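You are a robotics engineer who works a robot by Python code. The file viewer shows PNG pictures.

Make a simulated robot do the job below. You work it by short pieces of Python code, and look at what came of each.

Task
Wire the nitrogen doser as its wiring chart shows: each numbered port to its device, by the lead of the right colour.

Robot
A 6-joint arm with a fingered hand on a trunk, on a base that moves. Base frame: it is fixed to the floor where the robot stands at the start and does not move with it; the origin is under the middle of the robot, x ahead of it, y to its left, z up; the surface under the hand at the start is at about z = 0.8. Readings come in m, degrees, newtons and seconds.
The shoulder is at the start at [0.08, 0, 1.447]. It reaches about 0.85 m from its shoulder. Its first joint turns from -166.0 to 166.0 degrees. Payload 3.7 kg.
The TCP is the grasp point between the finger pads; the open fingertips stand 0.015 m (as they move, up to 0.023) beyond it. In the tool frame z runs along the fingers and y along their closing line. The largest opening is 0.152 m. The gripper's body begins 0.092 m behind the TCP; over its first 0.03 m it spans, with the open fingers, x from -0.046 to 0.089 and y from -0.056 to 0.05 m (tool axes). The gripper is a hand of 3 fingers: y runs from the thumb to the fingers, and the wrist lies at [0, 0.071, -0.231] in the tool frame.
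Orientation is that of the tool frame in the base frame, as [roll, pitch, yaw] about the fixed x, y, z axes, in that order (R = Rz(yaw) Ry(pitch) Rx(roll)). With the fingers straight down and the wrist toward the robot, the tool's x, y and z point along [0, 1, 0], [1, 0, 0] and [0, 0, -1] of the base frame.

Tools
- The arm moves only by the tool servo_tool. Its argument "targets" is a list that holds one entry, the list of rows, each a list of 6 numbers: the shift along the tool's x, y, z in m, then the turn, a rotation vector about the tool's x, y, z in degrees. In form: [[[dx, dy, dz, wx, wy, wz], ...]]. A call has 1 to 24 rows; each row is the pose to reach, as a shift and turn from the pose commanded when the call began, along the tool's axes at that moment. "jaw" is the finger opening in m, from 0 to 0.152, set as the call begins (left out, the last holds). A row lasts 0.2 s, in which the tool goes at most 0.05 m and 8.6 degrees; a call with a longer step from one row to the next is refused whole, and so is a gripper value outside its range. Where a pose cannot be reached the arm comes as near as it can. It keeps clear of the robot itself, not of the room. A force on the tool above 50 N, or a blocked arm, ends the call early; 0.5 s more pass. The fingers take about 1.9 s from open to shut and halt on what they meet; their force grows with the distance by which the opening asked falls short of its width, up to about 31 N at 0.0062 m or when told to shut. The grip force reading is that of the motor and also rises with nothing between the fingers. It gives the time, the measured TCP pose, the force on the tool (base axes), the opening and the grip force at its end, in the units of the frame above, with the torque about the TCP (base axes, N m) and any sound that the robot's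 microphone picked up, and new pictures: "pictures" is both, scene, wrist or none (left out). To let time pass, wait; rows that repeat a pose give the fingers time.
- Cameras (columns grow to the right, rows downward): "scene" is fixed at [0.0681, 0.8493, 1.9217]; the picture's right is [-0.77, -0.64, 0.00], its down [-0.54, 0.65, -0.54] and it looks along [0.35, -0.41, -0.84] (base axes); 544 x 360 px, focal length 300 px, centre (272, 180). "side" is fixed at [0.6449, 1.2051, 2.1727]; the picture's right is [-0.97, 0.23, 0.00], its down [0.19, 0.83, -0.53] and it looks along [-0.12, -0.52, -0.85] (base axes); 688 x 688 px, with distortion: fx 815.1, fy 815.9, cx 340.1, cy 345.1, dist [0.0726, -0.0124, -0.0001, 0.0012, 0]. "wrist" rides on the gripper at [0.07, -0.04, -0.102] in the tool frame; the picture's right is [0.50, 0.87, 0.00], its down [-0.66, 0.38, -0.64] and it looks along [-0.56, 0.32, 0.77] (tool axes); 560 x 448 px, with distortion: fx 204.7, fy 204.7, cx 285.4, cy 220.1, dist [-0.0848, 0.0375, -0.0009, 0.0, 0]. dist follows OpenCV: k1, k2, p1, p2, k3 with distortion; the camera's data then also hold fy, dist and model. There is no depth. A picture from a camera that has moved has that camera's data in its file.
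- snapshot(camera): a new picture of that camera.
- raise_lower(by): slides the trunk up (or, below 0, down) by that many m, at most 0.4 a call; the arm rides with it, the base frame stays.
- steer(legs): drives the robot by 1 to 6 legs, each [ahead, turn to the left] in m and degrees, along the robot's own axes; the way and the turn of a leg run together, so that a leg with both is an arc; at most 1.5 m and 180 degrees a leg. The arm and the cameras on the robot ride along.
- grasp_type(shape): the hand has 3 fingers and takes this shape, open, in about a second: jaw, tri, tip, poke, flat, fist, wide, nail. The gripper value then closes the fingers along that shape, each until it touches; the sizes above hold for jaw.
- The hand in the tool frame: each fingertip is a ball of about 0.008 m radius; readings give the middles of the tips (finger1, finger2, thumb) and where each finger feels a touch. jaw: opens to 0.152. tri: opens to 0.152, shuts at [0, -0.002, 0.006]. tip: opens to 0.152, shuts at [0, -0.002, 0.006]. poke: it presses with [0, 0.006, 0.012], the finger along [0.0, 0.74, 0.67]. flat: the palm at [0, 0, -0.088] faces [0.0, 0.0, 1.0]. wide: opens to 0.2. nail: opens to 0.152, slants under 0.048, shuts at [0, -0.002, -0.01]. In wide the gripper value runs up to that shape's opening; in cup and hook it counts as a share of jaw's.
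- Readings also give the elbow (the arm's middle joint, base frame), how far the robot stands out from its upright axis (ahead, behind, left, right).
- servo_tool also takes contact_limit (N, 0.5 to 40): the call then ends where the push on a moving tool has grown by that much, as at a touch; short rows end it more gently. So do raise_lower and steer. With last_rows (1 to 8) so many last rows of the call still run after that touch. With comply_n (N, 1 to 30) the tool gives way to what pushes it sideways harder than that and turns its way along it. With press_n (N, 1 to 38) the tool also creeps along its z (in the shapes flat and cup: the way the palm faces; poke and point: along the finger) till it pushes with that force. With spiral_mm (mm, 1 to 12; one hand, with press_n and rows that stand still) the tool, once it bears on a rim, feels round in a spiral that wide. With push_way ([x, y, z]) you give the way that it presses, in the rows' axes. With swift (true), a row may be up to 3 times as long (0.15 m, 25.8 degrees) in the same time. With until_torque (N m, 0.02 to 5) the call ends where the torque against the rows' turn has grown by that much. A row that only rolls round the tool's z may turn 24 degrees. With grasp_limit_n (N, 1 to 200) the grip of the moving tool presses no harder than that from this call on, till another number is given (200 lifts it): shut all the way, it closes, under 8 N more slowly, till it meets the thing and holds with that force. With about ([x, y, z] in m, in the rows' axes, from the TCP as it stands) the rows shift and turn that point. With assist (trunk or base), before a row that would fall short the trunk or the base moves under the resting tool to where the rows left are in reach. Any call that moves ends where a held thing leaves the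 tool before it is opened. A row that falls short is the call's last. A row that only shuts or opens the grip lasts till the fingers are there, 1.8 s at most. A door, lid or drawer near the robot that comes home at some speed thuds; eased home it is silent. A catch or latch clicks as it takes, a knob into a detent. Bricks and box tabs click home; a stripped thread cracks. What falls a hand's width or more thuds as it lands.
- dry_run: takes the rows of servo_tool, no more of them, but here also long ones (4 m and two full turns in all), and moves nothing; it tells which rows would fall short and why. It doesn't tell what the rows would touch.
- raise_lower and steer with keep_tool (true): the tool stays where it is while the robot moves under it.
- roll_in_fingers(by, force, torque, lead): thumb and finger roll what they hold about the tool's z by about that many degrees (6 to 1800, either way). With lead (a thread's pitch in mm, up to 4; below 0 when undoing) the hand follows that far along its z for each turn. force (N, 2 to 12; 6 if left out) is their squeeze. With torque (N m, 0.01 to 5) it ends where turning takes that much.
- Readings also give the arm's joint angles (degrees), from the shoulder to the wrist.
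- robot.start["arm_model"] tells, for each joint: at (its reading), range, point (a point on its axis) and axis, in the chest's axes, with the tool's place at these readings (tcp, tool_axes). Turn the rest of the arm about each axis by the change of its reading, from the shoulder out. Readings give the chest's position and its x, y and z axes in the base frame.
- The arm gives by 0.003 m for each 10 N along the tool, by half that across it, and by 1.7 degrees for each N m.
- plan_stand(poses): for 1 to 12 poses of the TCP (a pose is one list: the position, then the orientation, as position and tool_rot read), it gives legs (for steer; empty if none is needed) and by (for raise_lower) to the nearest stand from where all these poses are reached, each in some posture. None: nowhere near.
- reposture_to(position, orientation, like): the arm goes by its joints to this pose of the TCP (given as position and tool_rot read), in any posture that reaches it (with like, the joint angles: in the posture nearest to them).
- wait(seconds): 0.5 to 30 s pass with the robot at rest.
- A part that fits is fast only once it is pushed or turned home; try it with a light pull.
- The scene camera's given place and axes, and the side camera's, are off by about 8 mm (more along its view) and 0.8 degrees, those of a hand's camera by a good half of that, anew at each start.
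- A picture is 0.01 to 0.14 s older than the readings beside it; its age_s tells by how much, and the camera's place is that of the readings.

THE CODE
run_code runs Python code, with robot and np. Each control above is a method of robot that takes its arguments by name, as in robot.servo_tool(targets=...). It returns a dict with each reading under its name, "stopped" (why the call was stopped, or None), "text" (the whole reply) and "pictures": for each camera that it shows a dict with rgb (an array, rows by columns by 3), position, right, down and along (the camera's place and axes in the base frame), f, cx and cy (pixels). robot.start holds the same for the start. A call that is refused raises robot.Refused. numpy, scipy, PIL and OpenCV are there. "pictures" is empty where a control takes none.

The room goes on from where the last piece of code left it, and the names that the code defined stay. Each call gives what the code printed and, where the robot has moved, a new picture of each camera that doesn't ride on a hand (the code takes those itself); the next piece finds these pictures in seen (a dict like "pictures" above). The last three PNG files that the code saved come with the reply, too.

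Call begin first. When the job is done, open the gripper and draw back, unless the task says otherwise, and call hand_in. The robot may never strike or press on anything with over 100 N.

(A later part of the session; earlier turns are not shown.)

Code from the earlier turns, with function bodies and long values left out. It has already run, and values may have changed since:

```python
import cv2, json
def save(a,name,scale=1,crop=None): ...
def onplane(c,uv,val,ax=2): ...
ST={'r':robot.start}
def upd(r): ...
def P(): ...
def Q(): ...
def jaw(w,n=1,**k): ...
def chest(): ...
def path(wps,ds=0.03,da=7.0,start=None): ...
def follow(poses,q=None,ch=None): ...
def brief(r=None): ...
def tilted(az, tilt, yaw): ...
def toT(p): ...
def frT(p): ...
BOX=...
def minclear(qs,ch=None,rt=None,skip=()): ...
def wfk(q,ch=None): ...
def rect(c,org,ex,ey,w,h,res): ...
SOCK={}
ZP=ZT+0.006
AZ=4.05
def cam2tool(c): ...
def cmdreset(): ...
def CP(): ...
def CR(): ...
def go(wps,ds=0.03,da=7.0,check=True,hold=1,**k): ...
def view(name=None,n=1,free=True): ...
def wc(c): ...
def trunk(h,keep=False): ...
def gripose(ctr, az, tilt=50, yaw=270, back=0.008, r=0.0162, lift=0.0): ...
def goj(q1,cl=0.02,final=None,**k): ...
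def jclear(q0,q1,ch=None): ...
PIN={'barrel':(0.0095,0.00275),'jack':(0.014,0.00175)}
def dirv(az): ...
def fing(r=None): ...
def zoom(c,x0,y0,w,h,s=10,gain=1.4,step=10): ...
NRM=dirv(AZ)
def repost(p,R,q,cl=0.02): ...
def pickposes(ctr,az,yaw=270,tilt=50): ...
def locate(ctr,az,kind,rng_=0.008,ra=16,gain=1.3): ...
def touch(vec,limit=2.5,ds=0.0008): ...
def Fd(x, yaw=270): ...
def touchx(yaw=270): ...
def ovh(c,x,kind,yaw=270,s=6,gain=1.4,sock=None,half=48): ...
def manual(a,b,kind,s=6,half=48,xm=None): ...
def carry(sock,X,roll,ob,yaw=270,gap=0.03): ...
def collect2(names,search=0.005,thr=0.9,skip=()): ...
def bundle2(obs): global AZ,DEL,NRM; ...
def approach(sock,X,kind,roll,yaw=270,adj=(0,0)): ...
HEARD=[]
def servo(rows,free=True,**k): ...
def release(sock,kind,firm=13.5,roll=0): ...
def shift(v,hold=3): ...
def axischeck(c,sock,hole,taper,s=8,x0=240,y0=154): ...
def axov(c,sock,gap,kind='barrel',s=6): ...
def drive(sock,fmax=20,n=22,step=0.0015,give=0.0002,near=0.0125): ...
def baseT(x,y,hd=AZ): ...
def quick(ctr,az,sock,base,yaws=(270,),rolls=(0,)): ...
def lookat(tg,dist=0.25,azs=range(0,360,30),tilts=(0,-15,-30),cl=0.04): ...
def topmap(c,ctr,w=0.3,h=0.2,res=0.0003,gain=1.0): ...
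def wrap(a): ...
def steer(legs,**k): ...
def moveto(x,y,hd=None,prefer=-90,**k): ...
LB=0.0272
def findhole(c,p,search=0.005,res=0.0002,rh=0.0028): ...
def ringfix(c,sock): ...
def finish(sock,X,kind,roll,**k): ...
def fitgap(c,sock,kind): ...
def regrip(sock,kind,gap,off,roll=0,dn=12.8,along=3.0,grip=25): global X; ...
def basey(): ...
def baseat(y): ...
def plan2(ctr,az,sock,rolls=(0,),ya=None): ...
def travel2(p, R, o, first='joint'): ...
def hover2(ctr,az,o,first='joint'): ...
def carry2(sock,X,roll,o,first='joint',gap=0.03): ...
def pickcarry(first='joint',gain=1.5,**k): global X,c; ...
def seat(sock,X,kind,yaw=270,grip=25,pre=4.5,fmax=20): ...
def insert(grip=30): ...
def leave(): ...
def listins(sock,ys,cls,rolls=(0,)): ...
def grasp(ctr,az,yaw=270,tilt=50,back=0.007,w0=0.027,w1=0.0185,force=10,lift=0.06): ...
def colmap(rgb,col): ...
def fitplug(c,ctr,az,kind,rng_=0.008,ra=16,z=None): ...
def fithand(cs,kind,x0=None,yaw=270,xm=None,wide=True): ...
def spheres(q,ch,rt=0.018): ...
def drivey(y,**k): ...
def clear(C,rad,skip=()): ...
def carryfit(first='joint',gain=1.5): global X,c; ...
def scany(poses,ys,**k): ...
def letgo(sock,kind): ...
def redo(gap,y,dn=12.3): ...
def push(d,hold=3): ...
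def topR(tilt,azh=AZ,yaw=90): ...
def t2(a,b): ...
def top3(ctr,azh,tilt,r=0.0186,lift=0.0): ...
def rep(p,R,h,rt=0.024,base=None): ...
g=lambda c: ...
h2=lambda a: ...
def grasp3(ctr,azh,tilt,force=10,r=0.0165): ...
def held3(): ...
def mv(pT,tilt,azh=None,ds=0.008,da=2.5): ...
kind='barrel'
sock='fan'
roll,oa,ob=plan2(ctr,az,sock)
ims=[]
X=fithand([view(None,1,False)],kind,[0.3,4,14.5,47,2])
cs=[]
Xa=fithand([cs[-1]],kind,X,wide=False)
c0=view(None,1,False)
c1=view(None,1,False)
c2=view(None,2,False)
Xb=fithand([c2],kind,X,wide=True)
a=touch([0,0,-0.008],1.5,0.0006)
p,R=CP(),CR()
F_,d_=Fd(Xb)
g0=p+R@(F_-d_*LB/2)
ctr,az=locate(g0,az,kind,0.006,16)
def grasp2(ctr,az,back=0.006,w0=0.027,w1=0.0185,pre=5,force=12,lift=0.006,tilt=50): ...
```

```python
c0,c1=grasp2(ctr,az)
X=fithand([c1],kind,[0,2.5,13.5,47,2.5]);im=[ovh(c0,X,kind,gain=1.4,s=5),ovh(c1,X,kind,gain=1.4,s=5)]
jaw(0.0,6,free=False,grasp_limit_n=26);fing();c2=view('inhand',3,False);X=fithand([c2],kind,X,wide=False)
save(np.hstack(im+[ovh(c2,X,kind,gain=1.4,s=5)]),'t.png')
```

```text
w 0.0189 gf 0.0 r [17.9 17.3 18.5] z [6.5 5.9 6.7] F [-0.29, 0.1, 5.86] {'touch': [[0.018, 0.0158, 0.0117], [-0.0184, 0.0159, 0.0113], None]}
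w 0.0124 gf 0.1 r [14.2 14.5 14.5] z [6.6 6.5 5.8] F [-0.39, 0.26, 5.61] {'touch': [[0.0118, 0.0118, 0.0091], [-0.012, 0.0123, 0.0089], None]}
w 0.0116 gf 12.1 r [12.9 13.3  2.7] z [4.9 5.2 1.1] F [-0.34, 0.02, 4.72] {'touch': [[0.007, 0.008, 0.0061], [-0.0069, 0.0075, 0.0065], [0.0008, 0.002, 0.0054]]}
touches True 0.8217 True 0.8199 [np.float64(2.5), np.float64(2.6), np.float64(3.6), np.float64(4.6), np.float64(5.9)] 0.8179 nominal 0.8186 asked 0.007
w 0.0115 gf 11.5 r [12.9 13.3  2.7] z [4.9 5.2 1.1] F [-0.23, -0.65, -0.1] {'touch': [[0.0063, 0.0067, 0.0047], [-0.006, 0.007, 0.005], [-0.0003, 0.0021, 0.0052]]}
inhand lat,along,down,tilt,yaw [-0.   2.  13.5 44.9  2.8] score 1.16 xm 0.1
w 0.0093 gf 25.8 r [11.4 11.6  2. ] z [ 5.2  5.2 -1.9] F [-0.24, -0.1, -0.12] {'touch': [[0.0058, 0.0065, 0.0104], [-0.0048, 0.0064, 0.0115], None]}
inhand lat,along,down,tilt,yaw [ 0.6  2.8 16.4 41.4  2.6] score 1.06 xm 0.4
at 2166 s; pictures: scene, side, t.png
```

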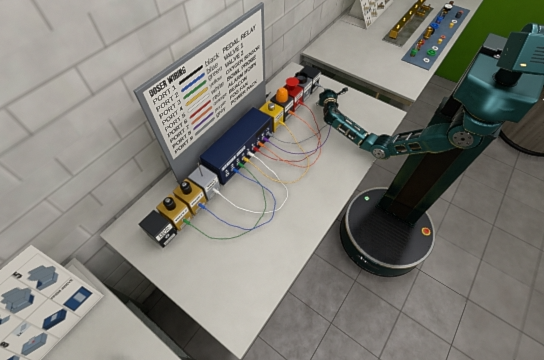

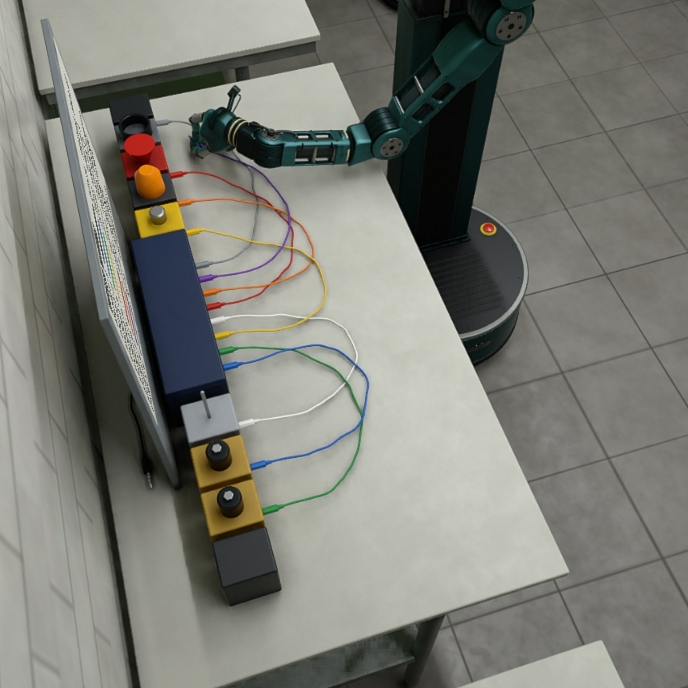

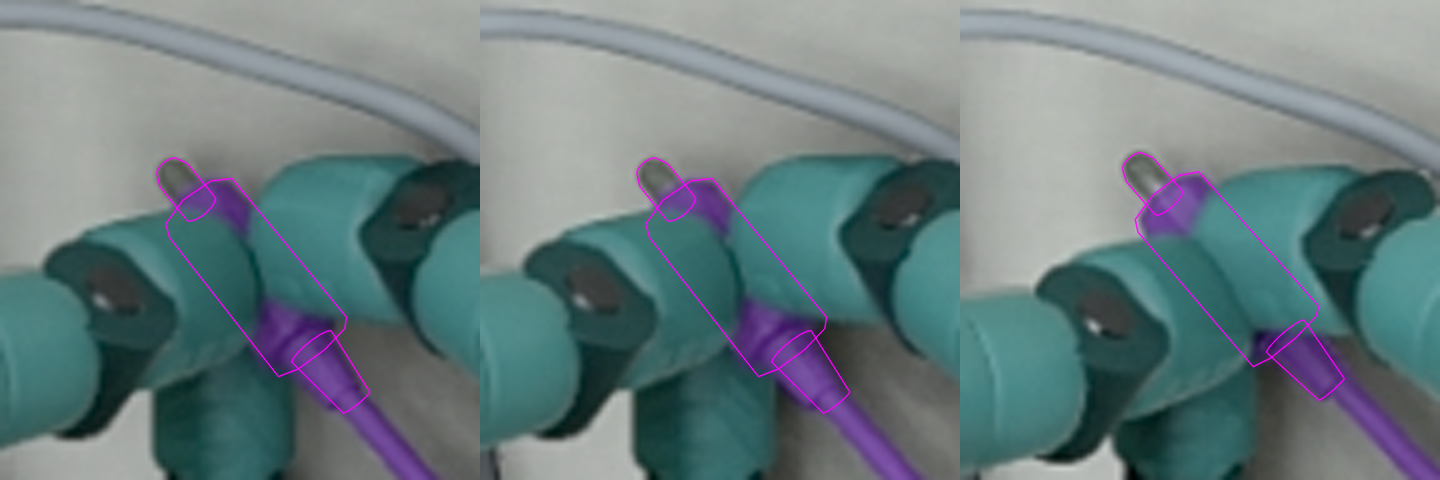

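```python
go([(CP()+[0,0,0.05],CR())],ds=0.008);c1=view('inhand',2);fing()
L=listins('fan',[basey(),-0.25,-0.3,-0.42],-1)
```

```text
w 0.0 gf 25.7 r [7.2 7.6 4. ] z [6.1 6.3 3.5] F [0.26, 0.07, -0.05] {}
0 roll 0 y=-0.20 h=1.200 m=14 cl=0.053 q=[111, 23, 97, -145, 38, -30]
1 roll 0 y=-0.25 h=1.200 m=8 cl=0.064 q=[104, 21, 101, -156, 37, -20]
2 roll 0 y=-0.30 h=1.250 m=0 cl=0.067 q=[97, 17, 96, -164, 26, -15]
3 roll 0 y=-0.42 h=1.200 m=8 cl=0.063 q=[79, 20, 102, -19, -36, -164]
at 2172 s; pictures: scene, side
```

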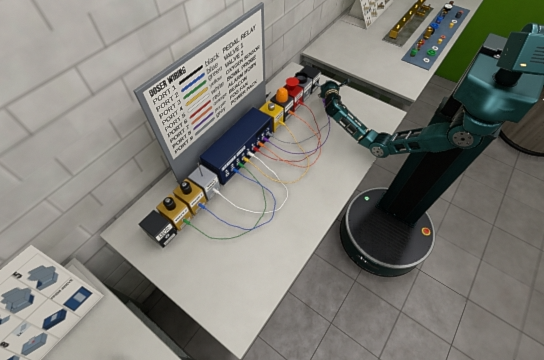

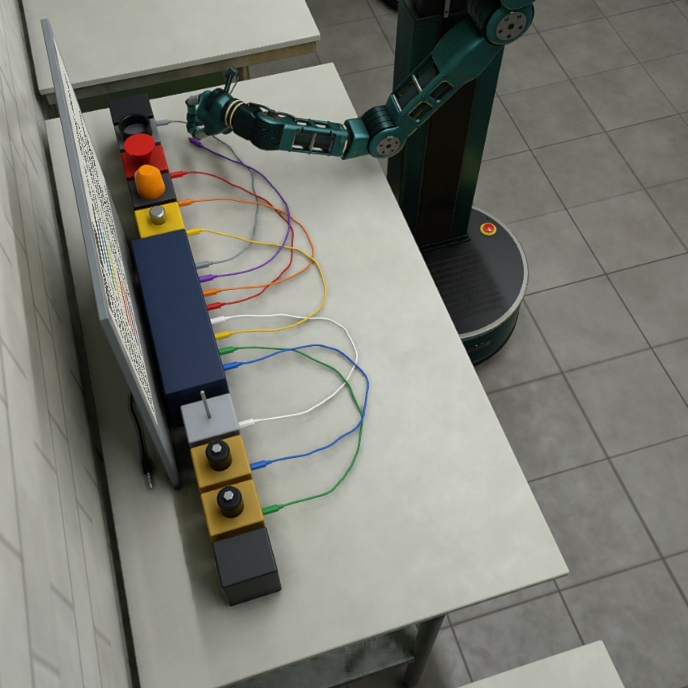

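```python
jaw(0.03,5,grasp_limit_n=10)
ps=pickposes(ctr,az);go([ps[1]],ds=0.01)
ctr,az=locate(ctr,az,kind,0.012,24);print(toT(ctr))
```

```text
plug [ 0.6466 -0.2682  0.8065] -53.4 score 1.79 moved [ 0.1 -3.5  0. ]
[ 0.626  -0.3132  0.8065]
at 2176 s; pictures: scene, side, t.png
```

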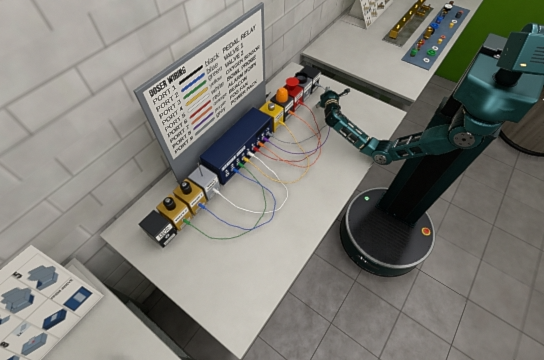

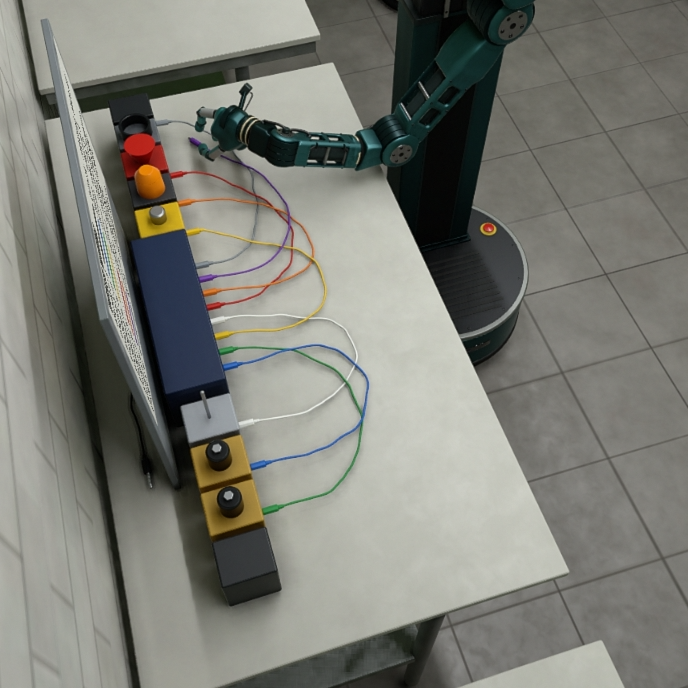

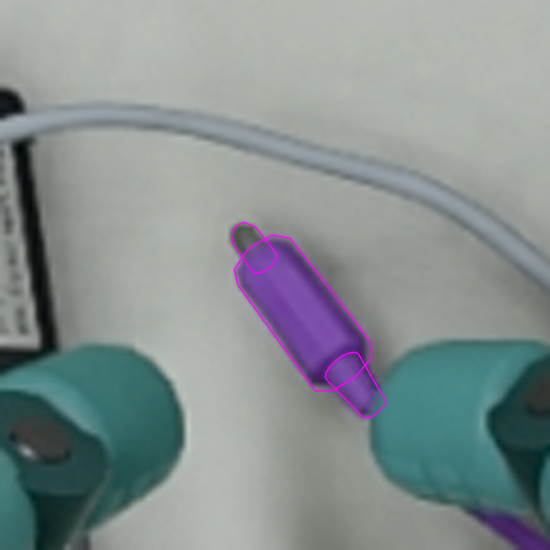

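```python
c0,c1=grasp2(ctr,az,back=0.0065,pre=3.2,force=10)
go([(CP()+[0,0,0.05],CR())],ds=0.008);c1=view('inhand',2);fing()
X=fithand([c1],kind,[0,2.5,14,46,2.5]);save(ovh(c1,X,kind,gain=1.3,s=5),'t.png')
q0=Q();q1=L[0]['q0']
for t in np.linspace(0,1,7): p_,R_=wfk(q0+(q1-q0)*t);print(round(t,2),toT(p_).round(3),R_[:,2].round(2),round(np.linalg.norm(p_-SOCK['8']),2))
print(jclear(q0,q1))
```

```text
w 0.0181 gf 0.0 r [17.9 17.5 17.2] z [5.2 6.9 5.8] F [-0.34, 0.37, 3.27] {'touch': [[0.0183, 0.0163, 0.0116], [-0.0185, 0.0167, 0.0122], None]}
w 0.013 gf 0.1 r [16.3 16.2 15.2] z [5.5 6.9 5.8] F [0.04, 0.32, 1.54] {'touch': [[0.0119, 0.0117, 0.0106], [-0.0132, 0.0124, 0.0098], None]}
w 0.0113 gf 10.1 r [14.  12.7  3.7] z [6.1 6.3 0.5] F [0.29, 0.15, 0.92] {'touch': [[0.0051, 0.0072, 0.0068], [-0.0066, 0.0077, 0.006], None]}
touches True 0.8226 True 0.8202 [np.float64(2.4), np.float64(2.3), np.float64(3.3)] 0.8182 nominal 0.8186 asked 0.007
STOPPED stopped in row 3: the held thing left the tool; the commanded pose is now the measured one
w 0.011 gf 10.4 r [14.  12.7  3.7] z [6.1 6.3 0.5] F [0.06, -0.03, -0.16] {'touch': [[0.0062, 0.0072, 0.0058], [-0.006, 0.0068, 0.0057], None]}
w 0.011 gf 10.1 r [14.  12.7  3.7] z [6.1 6.3 0.5] F [0.28, 0.01, -0.25] {'touch': [[0.0056, 0.0069, 0.0063], [-0.0055, 0.0076, 0.0057], None]}
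inhand lat,along,down,tilt,yaw [-0.1  3.8 14.3 45.   2.4] score 1.15 xm 0.0
0.0 [ 0.623 -0.308  0.87 ] [ 0.46 -0.61 -0.64] 0.43
0.17 [ 0.655 -0.322  0.928] [ 0.7  -0.58 -0.42] 0.45
0.33 [ 0.672 -0.312  0.969] [ 0.86 -0.45 -0.25] 0.45
0.5 [ 0.678 -0.289  0.98 ] [ 0.94 -0.27 -0.2 ] 0.43
0.67 [ 0.671 -0.267  0.959] [ 0.95 -0.11 -0.28] 0.4
0.83 [ 0.648 -0.259  0.912] [ 0.89  0.01 -0.46] 0.38
1.0 [ 0.606 -0.266  0.853] [ 0.74  0.05 -0.67] 0.4
(0.0233, 'table')
at 2195 s; pictures: scene, side, t.png
```

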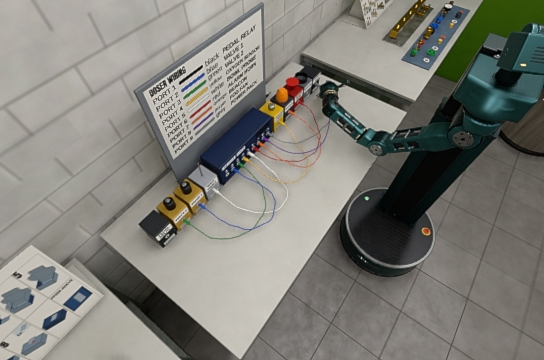

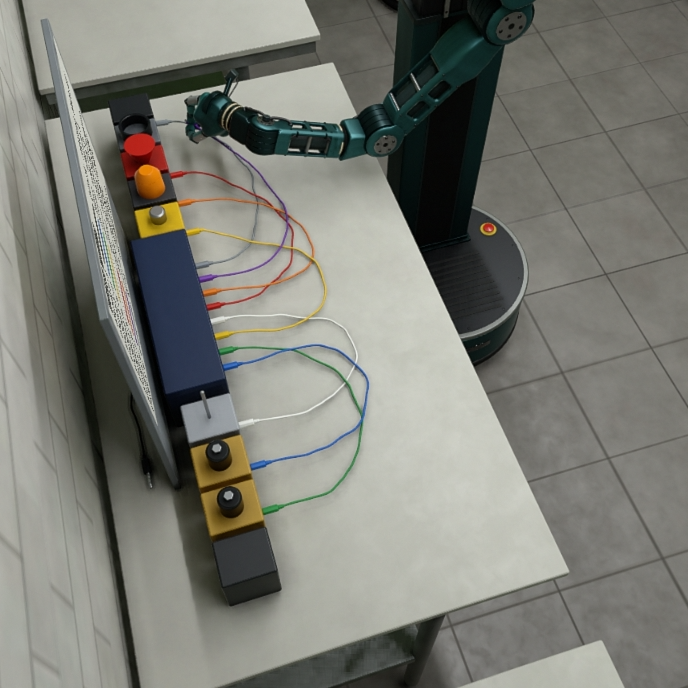

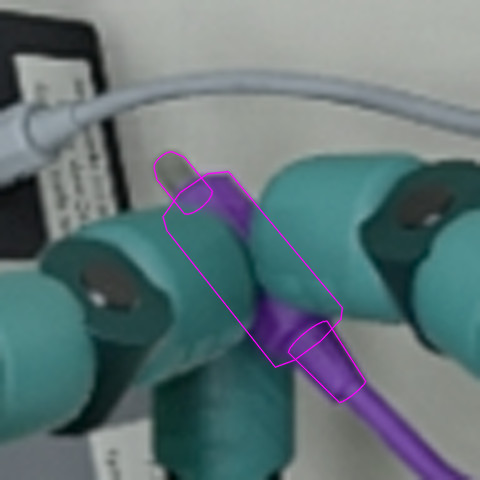

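```python
go([(CP()-NRM*0.04+[0,0,0.02],CR())],ds=0.01)
ob=L[0];carryfit(first='joint',gain=1.6)
def seat2(sock,X,kind,grip=25,pre=5.5,fmax=22,up=0.0005):
    HEARD.clear();log=[];xs=toT(SOCK[sock])[0];ims=[];Fv,d=Fd(X)
    def rec(F): log.append(f"{(xs-toT(P())[0])*1e3:.1f}:{-F[0]:.1f}({F[1]:.1f},{F[2]:.1f})")
    F=np.zeros(3)
    for i in range(16):
        lat=np.array([0,F[1],F[2]]);lat=np.sign(lat)*np.maximum(np.abs(lat)-0.6,0)*0.0003
        F=shift(np.array([0.001,0,0])+lat,2);rec(F)
        if -F[0]>pre or HEARD: break
    c=view(None,1,False);pm=(P()+2*cam2tool(c)[0])/3;depth=PIN[kind][0]-(xs-toT(pm+CR()@Fv)[0]);log.append(f'depth {depth*1e3:.1f}')
    ims.append(ovh(c,X,kind,270,4,1.6,sock));print(' '.join(log));fing()
    return depth,ims
def seat3(ims,grip=25,fmax=22,up=0.0005,near=0.015):
    v=CR().T@frT([0.0015,0,up])
    r=servo([np.r_[v*k/3,0,0,0] for k in (1,2,3)]+[np.r_[v,0,0,0]]*2,free=False,jaw=0.0,grasp_limit_n=grip,pictures='wrist');fing()
    c=r['pictures']['wrist'];c['tcp']=CP();c['R']=CR();c['tips']=np.array(r['fingertips'])
    ok=drive(sock,fmax,near=near,step=0.0018);print('SNAP' if ok else 'NOT SEATED')
    if ok: im=cv2.resize(release(sock,kind),(384,384))
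    else: jaw(0.0,1,free=False,grasp_limit_n=10);im=ovh(view(None,1,False),X,kind,270,4,1.6,sock)
    save(np.hstack(ims+[ovh(c,X,kind,270,4,1.6,sock),im]),'f.png');return ok
```

```text
w 0.011 gf 9.9 r [14.  12.7  3.7] z [6.1 6.3 0.5] F [0.9, 0.4, 0.4] {'touch': [[0.0059, 0.0072, 0.0064], [-0.0064, 0.007, 0.006], None]}
w 0.011 gf 9.8 r [14.  12.7  3.7] z [6.1 6.3 0.5] F [-0.03, -0.02, -0.23] {'touch': [[0.0064, 0.0071, 0.0057], [-0.0061, 0.0071, 0.0064], None]}
p [0.673, -0.2205, 0.8629] rot [-135.2, 0.3, -83.7] F [0.0, 0.2, -0.3] w 0.011 gf 9.8 q [110.0, 31.0, 77.0, -136.0, 32.0, -41.0] ch [0.018, -0.199, 1.201, 94.215] stop None
ring off [ 1.9 -0.7] 0.92
inhand lat,along,down,tilt,yaw [-0.1  4.  14.2 44.7  2.2] score 1.05 xm 0.1
at 2204 s; pictures: scene, side, t.png
```

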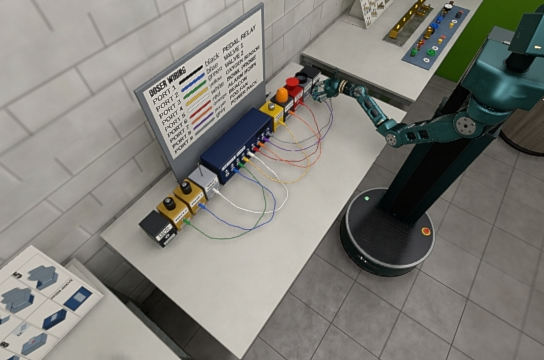

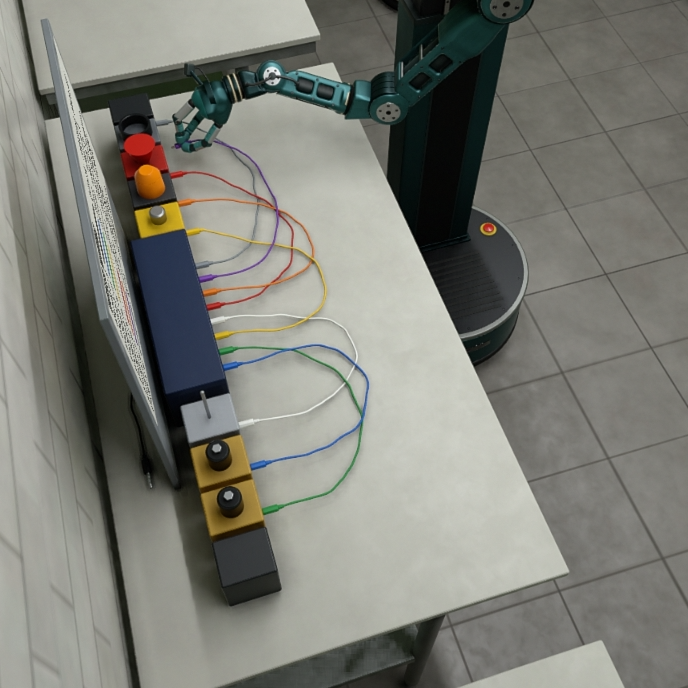

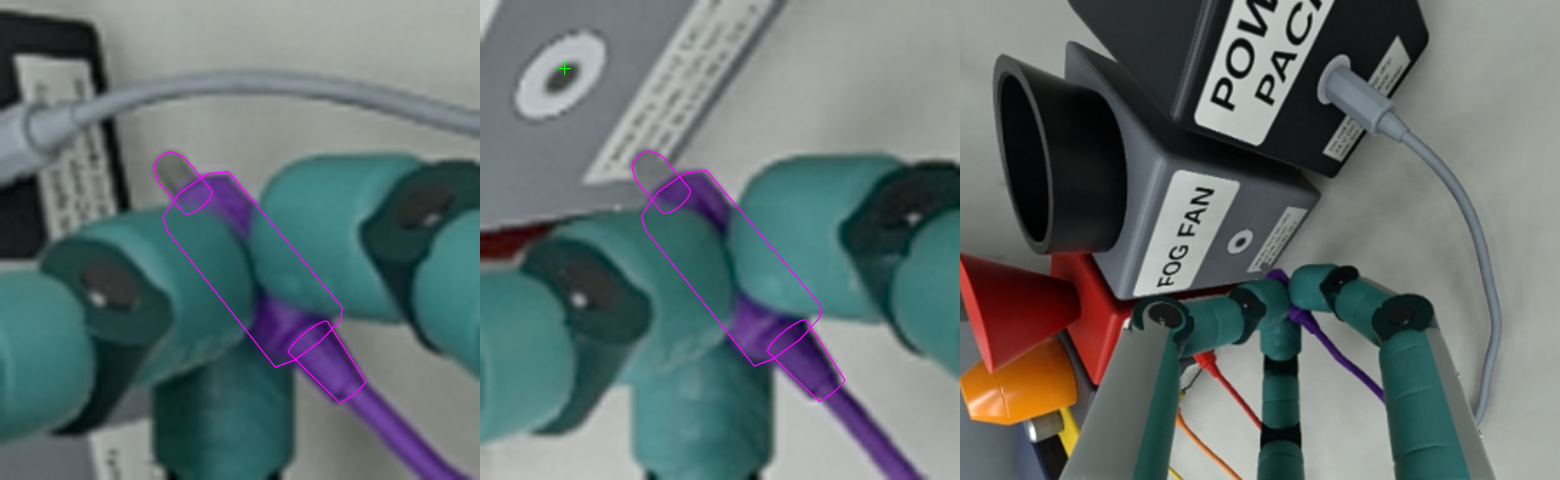

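```python
approach(sock,X,kind,roll,adj=(0.0003,0))
depth,ims=seat2(sock,X,kind);save(cv2.resize(ims[0],None,fx=2,fy=2,interpolation=cv2.INTER_CUBIC),'t.png')
```

```text
ring off [ 1.8 -1.2] 0.93
stopped True pin depth mm -0.8
w 0.011 gf 9.7 r [14.  11.6  3.7] z [6.1 6.4 0.5] F [-1.49, -0.27, 0.66] {'touch': [[0.0056, 0.0072, 0.0064], [-0.0063, 0.0075, 0.007], [-0.0016, 0.0009, 0.0054]]}
31.6:2.9(-0.3,0.8) 28.8:2.7(-0.7,0.7) 28.4:4.7(-0.9,1.0) 28.1:4.6(-0.9,1.0) 27.7:5.8(-0.5,1.1) depth 3.2
w 0.011 gf 9.4 r [14.  12.5  3.7] z [6.1 5.  0.5] F [-5.77, -1.11, 0.53] {'touch': [[0.0062, 0.0074, 0.0061], [-0.0061, 0.0069, 0.0065], [-0.0016, 0.0009, 0.0054]]}
at 2215 s; pictures: scene, side, t.png
```

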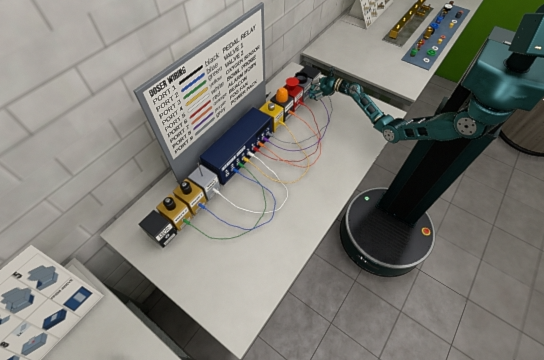

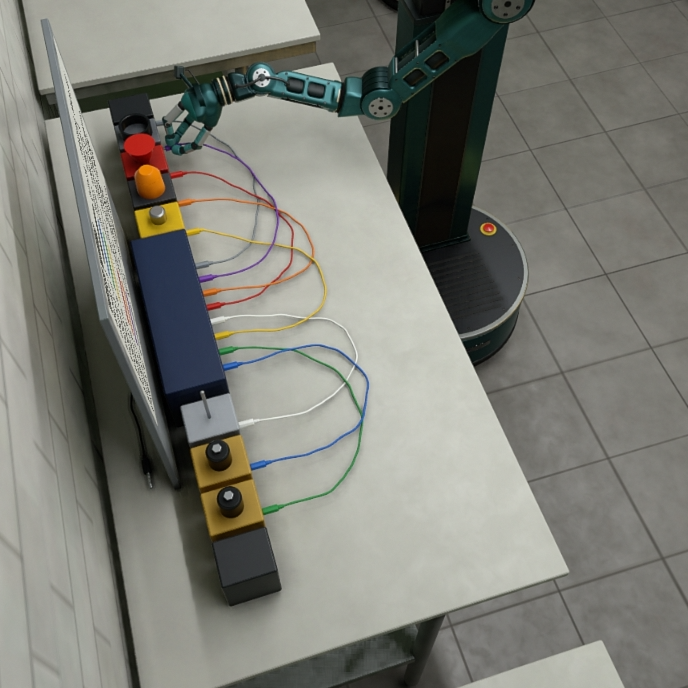

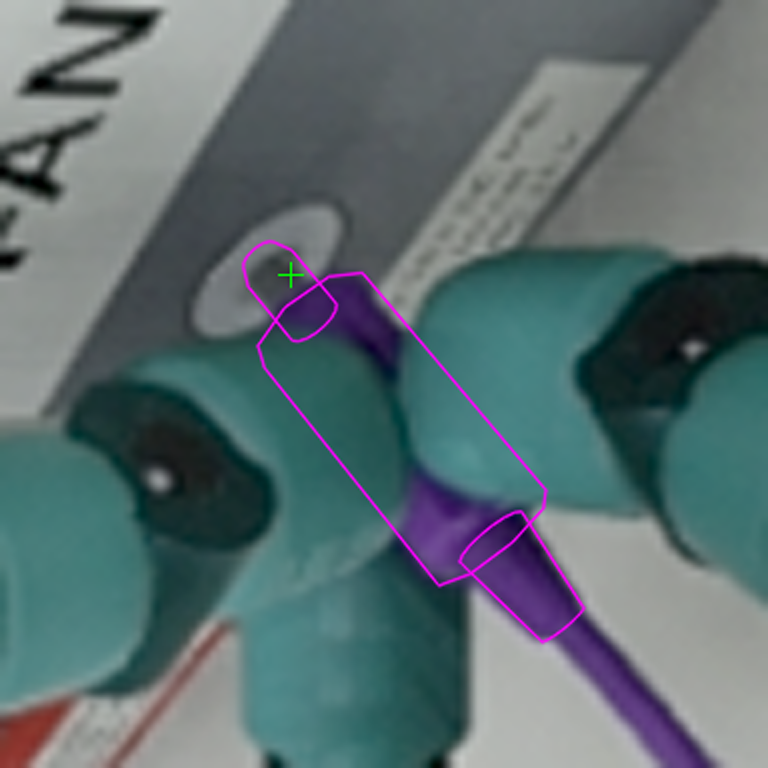

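```python
ok=seat3(ims,grip=26);print(ok)
```

```text
w 0.01 gf 26.4 r [11.7 11.7  1.2] z [ 5.5  5.2 -2.5] F [-8.33, -0.33, 0.6] {'touch': [[0.0047, 0.0061, 0.0083], [-0.005, 0.0074, 0.0079], [-0.0016, 0.0019, 0.006]]}
  >> ['heard: snap']
25.9:9.0(0.6,0.4) 22.6:9.0(-0.3,0.5) 22.5:9.0(-0.7,1.0) snap 21.9:10.3(0.0,1.1) 21.7:12.7(1.0,1.0)
w 0.01 gf 25.7 r [11.7 11.7  1.2] z [ 5.5  5.2 -2.5] F [-12.72, 0.07, 1.0] {'touch': [[0.0052, 0.0076, 0.0088], [-0.0046, 0.0073, 0.008], [-0.0012, 0.0032, 0.0064]]}
SNAP
21.7:12.5 21.5:14.6 unloaded [-1.3  0.4  0.4] back 3 [2.3 0.5 1.1]
w 0.0168 gf 0.0 r [16.8 16.4 16.1] z [6.  6.  6.2] F [0.1, -0.06, -0.2] {}
True
at 2239 s; pictures: scene, side, f.png
```

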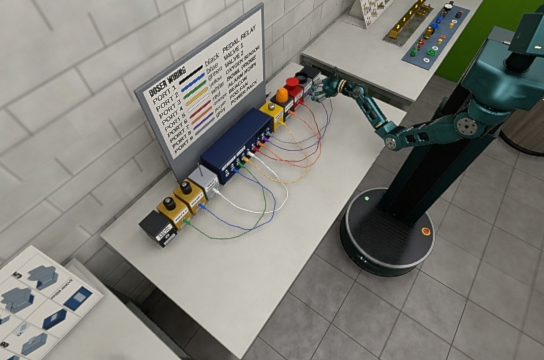

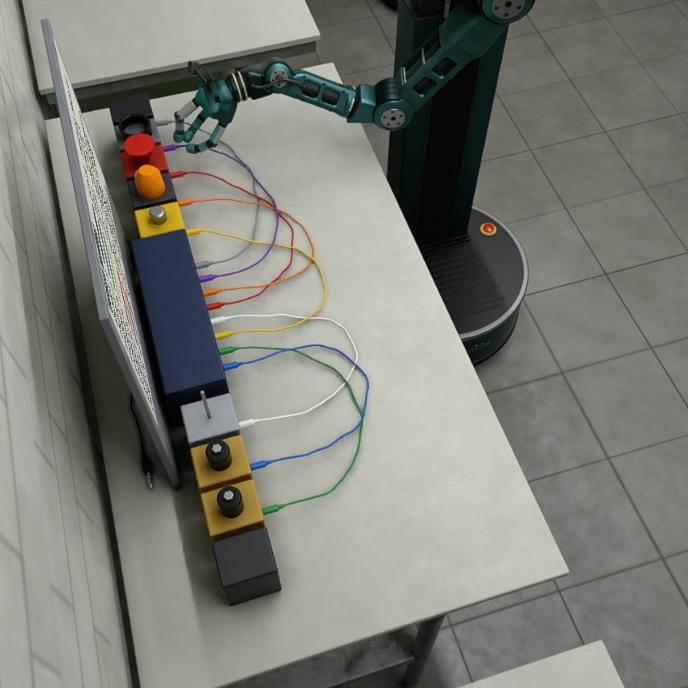

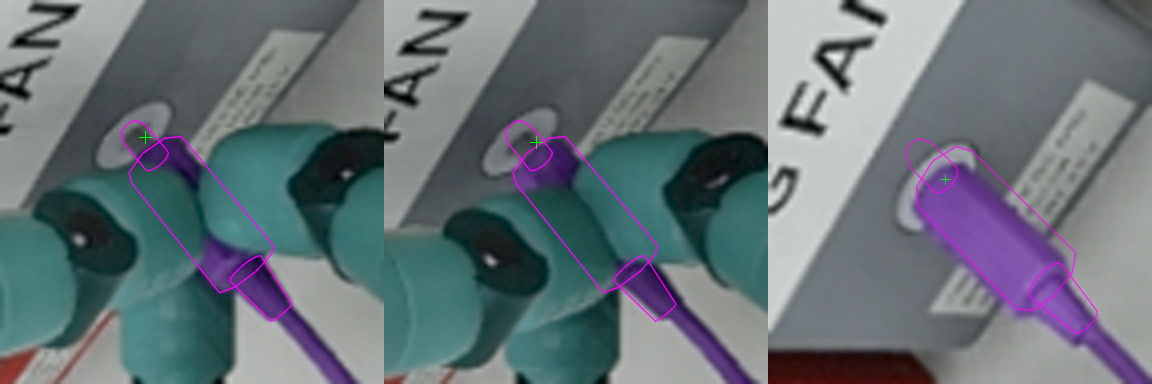

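```python
leave(); go([(CP()-NRM*0.05+[0,0,0.03],CR())]); trunk(1.45)
q=np.array([100,25,100,-12,-85,-160.]);print(jclear(Q(),q));
qa=np.array([100,20,105,-70,-40,-100.]);print(jclear(Q(),qa),jclear(qa,q))
repost(*wfk(qa),qa,0.05);brief();goj(np.array([60,15,110,-12,-85,-160.]),0.04);brief()
drivey(-0.27)
steer([[0,wrap(AZ-chest()[3])]])
goj(np.array([-10,20,110,-17,-85,-160.]),0.05);brief();print(toT([*chest()[:2],0]))
```

```text
(0.0578, 'column')
(0.0578, 'column') (0.0839, 'column')
p [0.5947, -0.2931, 1.2386] rot [-113.4, 26.0, -126.9] F [-0.6, -0.8, -1.0] w 0.0169 gf 0.0 q [100.0, 20.0, 105.0, -70.0, -40.0, -100.0] ch [0.019, -0.2, 1.449, 94.215] stop None
p [0.3807, 0.112, 1.0222] rot [-178.2, 3.2, -78.0] F [-0.5, -0.1, 0.0] w 0.0169 gf 0.1 q [60.0, 15.0, 110.0, -12.0, -85.0, -160.0] ch [0.019, -0.199, 1.449, 94.215] stop None
base T [ 0.004 -0.277] 94.2
p [0.5632, -0.1748, 1.0628] rot [-172.5, 1.7, -99.2] F [0.8, 0.5, 0.1] w 0.0169 gf 0.0 q [-10.0, 20.0, 110.0, -17.0, -85.0, -160.0] ch [0.023, -0.272, 1.45, 5.388] stop None
[ 0.0038 -0.2724  0.    ]
at 2260 s; pictures: scene, side
```

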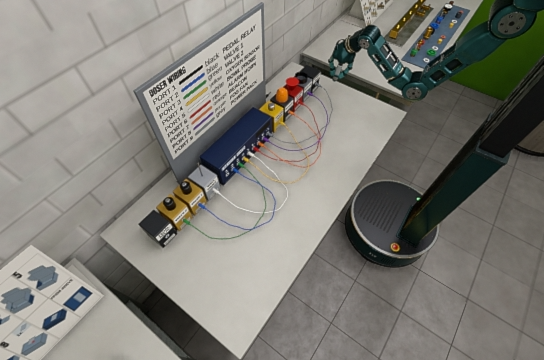

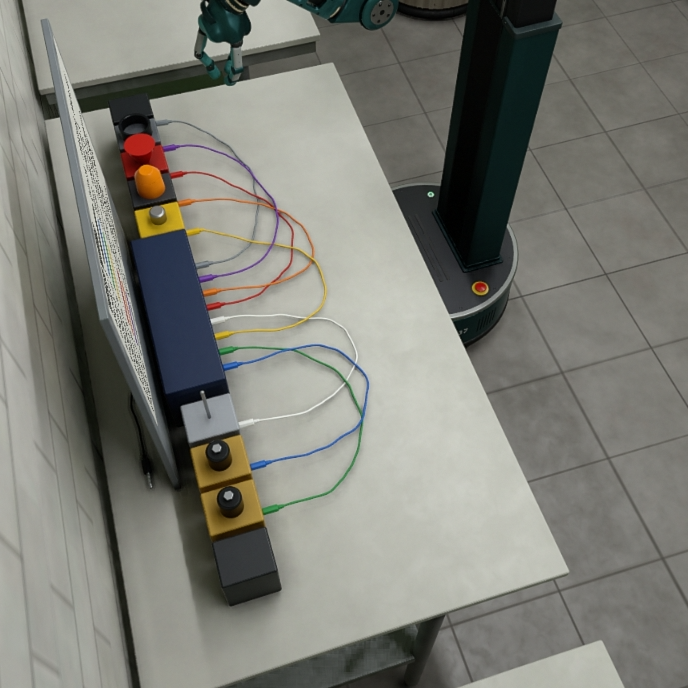

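```python
r=steer([[0.13,0]]);d=0.153-toT([*chest()[:2],0])[0]
if d>0.004: r=steer([[d,0]])
print(toT([*chest()[:2],0]),r['stopped'])
R=tilted(-10,15,270)
go([(frT([0.76,-0.22,1.06]),R)]);trunk(1.40);jaw(0.07,4);print(toT(P()),minclear(Q()))
go([(frT([0.80,-0.22,1.04]),R)]);b1=view('bl1',2);brief();print(minclear(Q()))
go([(frT([0.87,-0.24,1.02]),R)]);b2=view('bl2',2);brief();print(minclear(Q()))
save(g(b1),'a.png');save(g(b2),'b.png')
```

```text
[ 0.1605 -0.2676  0.    ] None
far from aim [-0.0058  0.0005  0.003 ]
[ 0.755  -0.2184  1.0159] (0.0253, 'topsR')
p [0.8137, -0.1631, 1.041] rot [-165.0, -0.1, -100.0] F [0.2, 0.3, 0.6] w 0.0695 gf 0.0 q [-8.0, 32.0, 91.0, -20.0, -72.0, -159.0] ch [0.172, -0.256, 1.4, 5.451] stop None
(0.0509, 'topsR')
p [0.8849, -0.1788, 1.0206] rot [-164.8, 0.2, -99.9] F [-0.9, -0.7, -0.8] w 0.0695 gf 0.2 q [-5.0, 42.0, 67.0, -20.0, -57.0, -157.0] ch [0.172, -0.256, 1.4, 5.451] stop None
(0.0408, 'wall')
at 2271 s; pictures: scene, side, a.png, b.png
```

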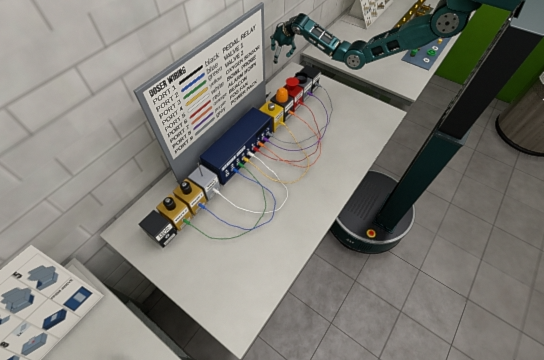

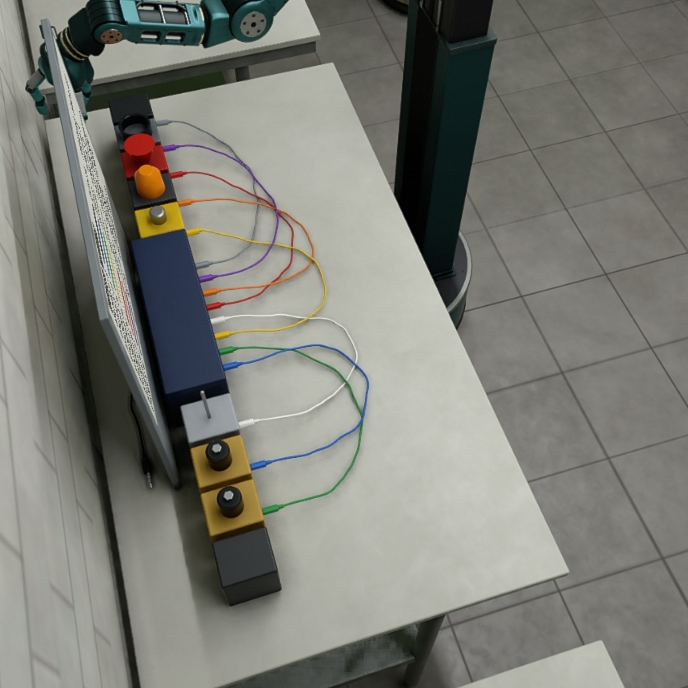

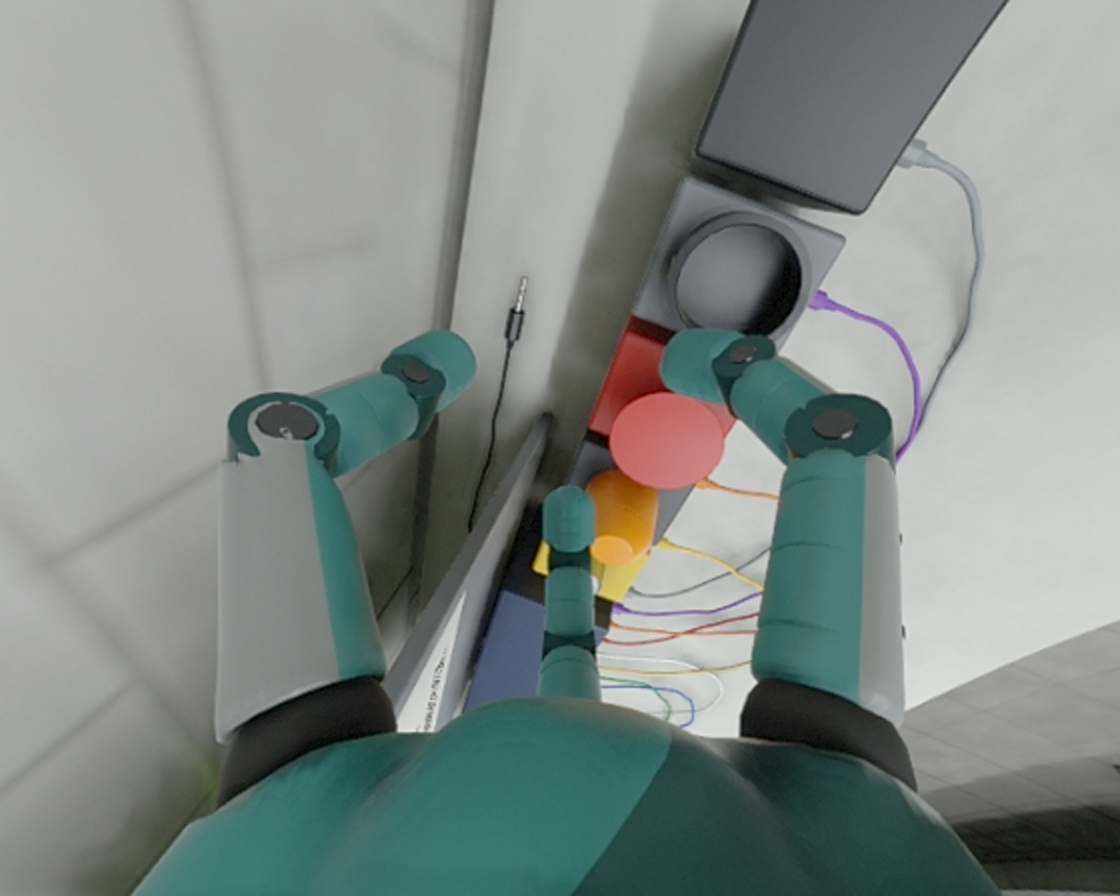

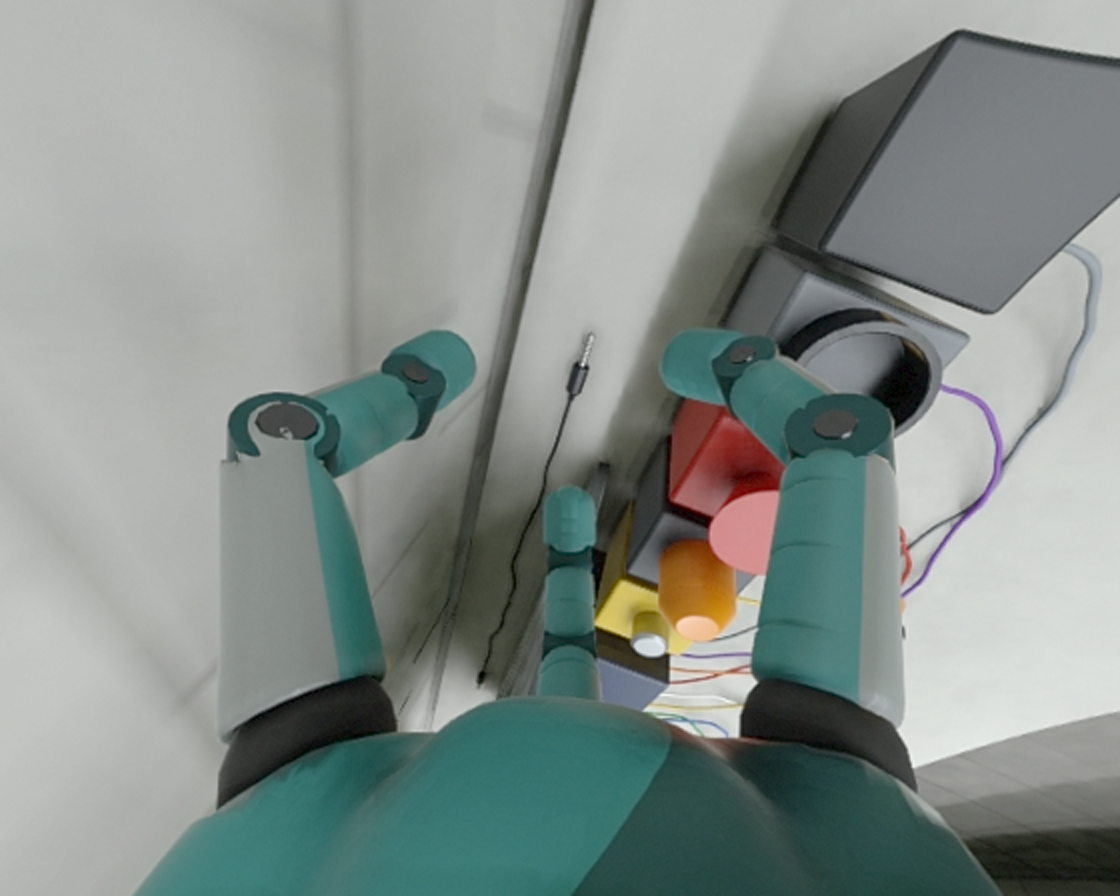

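```python
c1,c2=b1,b2
print('tip',t2((525,277),(591,333)),'body',t2((514,325),(578,380)))
print('chart foot',t2((549,416),(604,466)))
print('beacon top',t2((611,549),(698,628)))
print('power',t2((695,152),(822,250)),t2((862,212),(992,312)))
print('fan box',t2((688,176),(812,272)),t2((845,238),(969,336)))
print('horn box',t2((589,428),(670,500)))
for z in (0.95,0.96,0.97): print('horn',z,[toT(onplane(wc(b1),h2(a),z))[:2].round(3) for a in [(609,440),(724,440),(666,392),(668,488)]],[toT(onplane(wc(b2),h2(a),z))[:2].round(3) for a in [(709,530),(750,492),(755,573)]])
for z in (0.93,0.94): print('fan',z,[toT(onplane(wc(b1),h2(a),z))[:2].round(3) for a in [(668,280),(810,275),(745,211)]],[toT(onplane(wc(b2),h2(a),z))[:2].round(3) for a in [(942,365),(870,322)]])
print('chart edge',[toT(onplane(wc(b1),h2(a),0))for a in []])
def topT(c,x0,y0,w,h,res=0.0002,z=ZP): return rect(wc(c),frT([x0,y0,z]),frT([0,-1,0]),frT([-1,0,0]),int(w/res),int(h/res),res)
im=np.vstack([topT(k_,0.885,-0.15,0.2,0.07) for k_ in (b1,b2)]);save(np.clip(255*(im/255.)**0.7,0,255).astype(np.uint8),'t.png')
save(zoom(b1,180,180,140,190,5,1.5),'a.png')
```

```text
tip (array([ 0.891, -0.198,  0.805]), [0.04, 0.04]) body (array([ 0.888, -0.159,  0.816]), [0.17, 0.17])
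chart foot (array([ 0.836, -0.073,  0.801]), [0.1, 0.1])
beacon top (array([ 0.752, -0.1  ,  0.966]), [0.27, 0.27])
power (array([ 0.794, -0.314,  0.912]), [0.26, 0.27]) (array([ 0.708, -0.315,  0.906]), [0.11, 0.12])
fan box (array([ 0.793, -0.304,  0.913]), [0.47, 0.49]) (array([ 0.708, -0.303,  0.907]), [0.03, 0.04])
horn box (array([ 0.794, -0.144,  0.907]), [0.24, 0.24])
horn 0.95 [array([ 0.781, -0.167]), array([ 0.722, -0.195]), array([ 0.763, -0.209]), array([ 0.736, -0.15 ])] [array([ 0.778, -0.167]), array([ 0.773, -0.201]), array([ 0.738, -0.148])]
horn 0.96 [array([ 0.781, -0.174]), array([ 0.726, -0.2  ]), array([ 0.765, -0.213]), array([ 0.739, -0.158])] [array([ 0.783, -0.175]), array([ 0.778, -0.208]), array([ 0.745, -0.158])]
horn 0.97 [array([ 0.782, -0.18 ]), array([ 0.729, -0.205]), array([ 0.766, -0.217]), array([ 0.742, -0.165])] [array([ 0.788, -0.183]), array([ 0.783, -0.214]), array([ 0.752, -0.167])]
fan 0.93 [array([ 0.784, -0.258]), array([ 0.722, -0.284]), array([ 0.763, -0.298])] [array([ 0.725, -0.29 ]), array([ 0.764, -0.296])]
fan 0.94 [array([ 0.784, -0.26 ]), array([ 0.725, -0.284]), array([ 0.765, -0.298])] [array([ 0.732, -0.292]), array([ 0.769, -0.297])]
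chart edge []
at 2271 s; pictures: t.png, a.png
```

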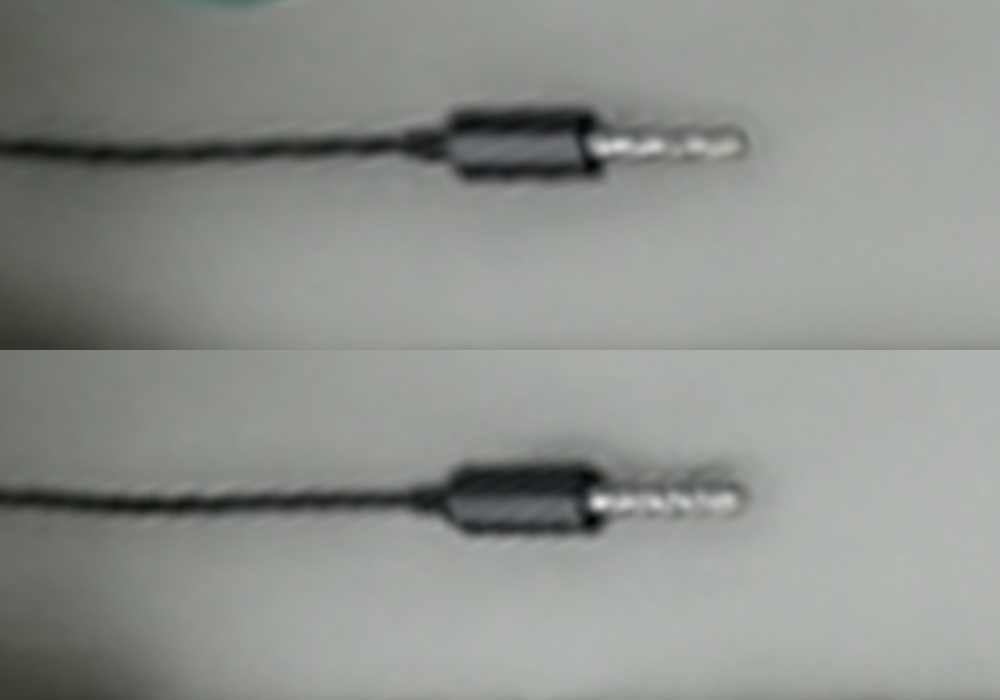

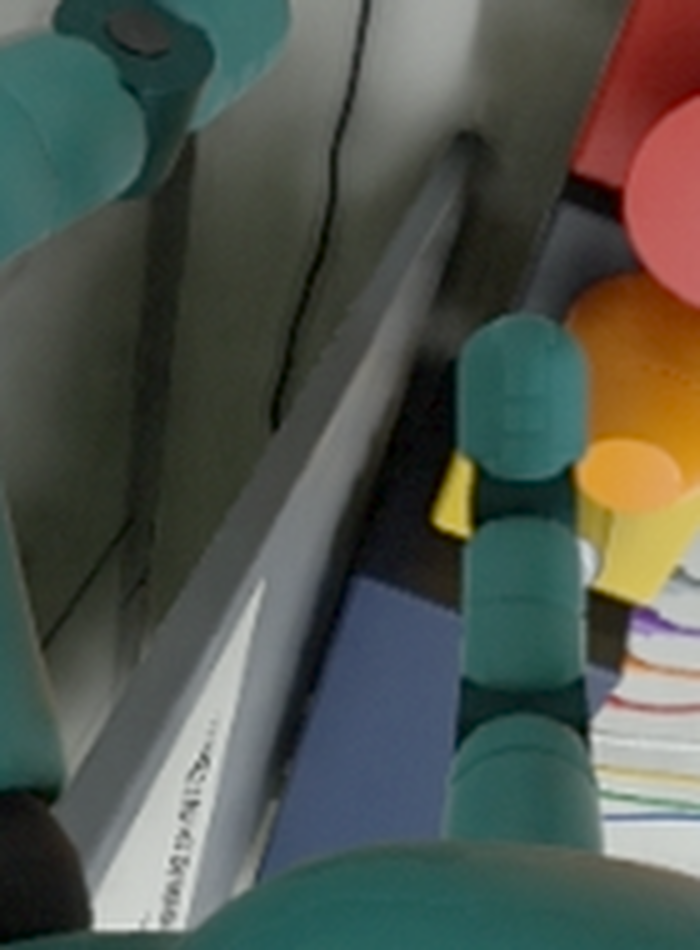

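```python
PIN['big']=(0.030,0.003175);COL='black';kind='big'
BOX['chart']=([0.83,-0.078,0.8],[0.86,0.54,1.335]);BOX['topsR']=([0.717,-0.3,0.9],[0.786,-0.13,0.953]);BOX['beac']=([0.724,-0.128,0.9],[0.78,0.01,0.968])
ctr=frT([0.8908,-0.155,ZP]);az=-86;AH=az+90
p,R=top3(ctr,AH,1,0.0165)
for h in (1.1,1.125,1.15): rep(p,R,h)
jaw(0.032,4)
ph=p+[0,0,0.2]+frT([-0.015,-0.015,0])
r=upd(robot.raise_lower(by=1.33-chest()[2],keep_tool=True));cmdreset()
qs,es=follow(path([(ph,R)],start=(CP(),CR())));print(es.max(),qs[-1].round(),minclear(qs))
go([(ph,R)],ds=0.015);brief()
for h in (1.25,1.18):
    ch=list(chest());ch[2]=h;print(h,minclear(Q(),ch,skip=('table',)))
```

```text
1.1 [  -9.   67.   40.   -8.  -67. -169.] {'devs': 0.045, 'topsR': 0.024, 'chart': 0.024, 'wall': 0.018, 'beac': 0.026}
1.125 [  -9.   66.   37.   -8.  -63. -168.] {'devs': 0.045, 'topsR': 0.031, 'chart': 0.024, 'wall': 0.018, 'beac': 0.03}
1.15 [  -9.   65.   33.   -8.  -58. -167.] {'devs': 0.045, 'topsR': 0.04, 'chart': 0.024, 'wall': 0.018, 'beac': 0.032}
2.816780197024929e-06 [  -8.   60.   49.   -7.  -69. -170.] (0.0334, 'wall')
p [0.8815, -0.1084, 1.0139] rot [-179.0, -0.1, -86.2] F [0.2, 0.2, 0.8] w 0.0324 gf 0.2 q [-8.0, 60.0, 49.0, -7.0, -68.0, -170.0] ch [0.172, -0.257, 1.331, 5.451] stop None
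1.25 (0.0325, 'wall')
1.18 (0.0325, 'wall')
at 2276 s; pictures: scene, side
```

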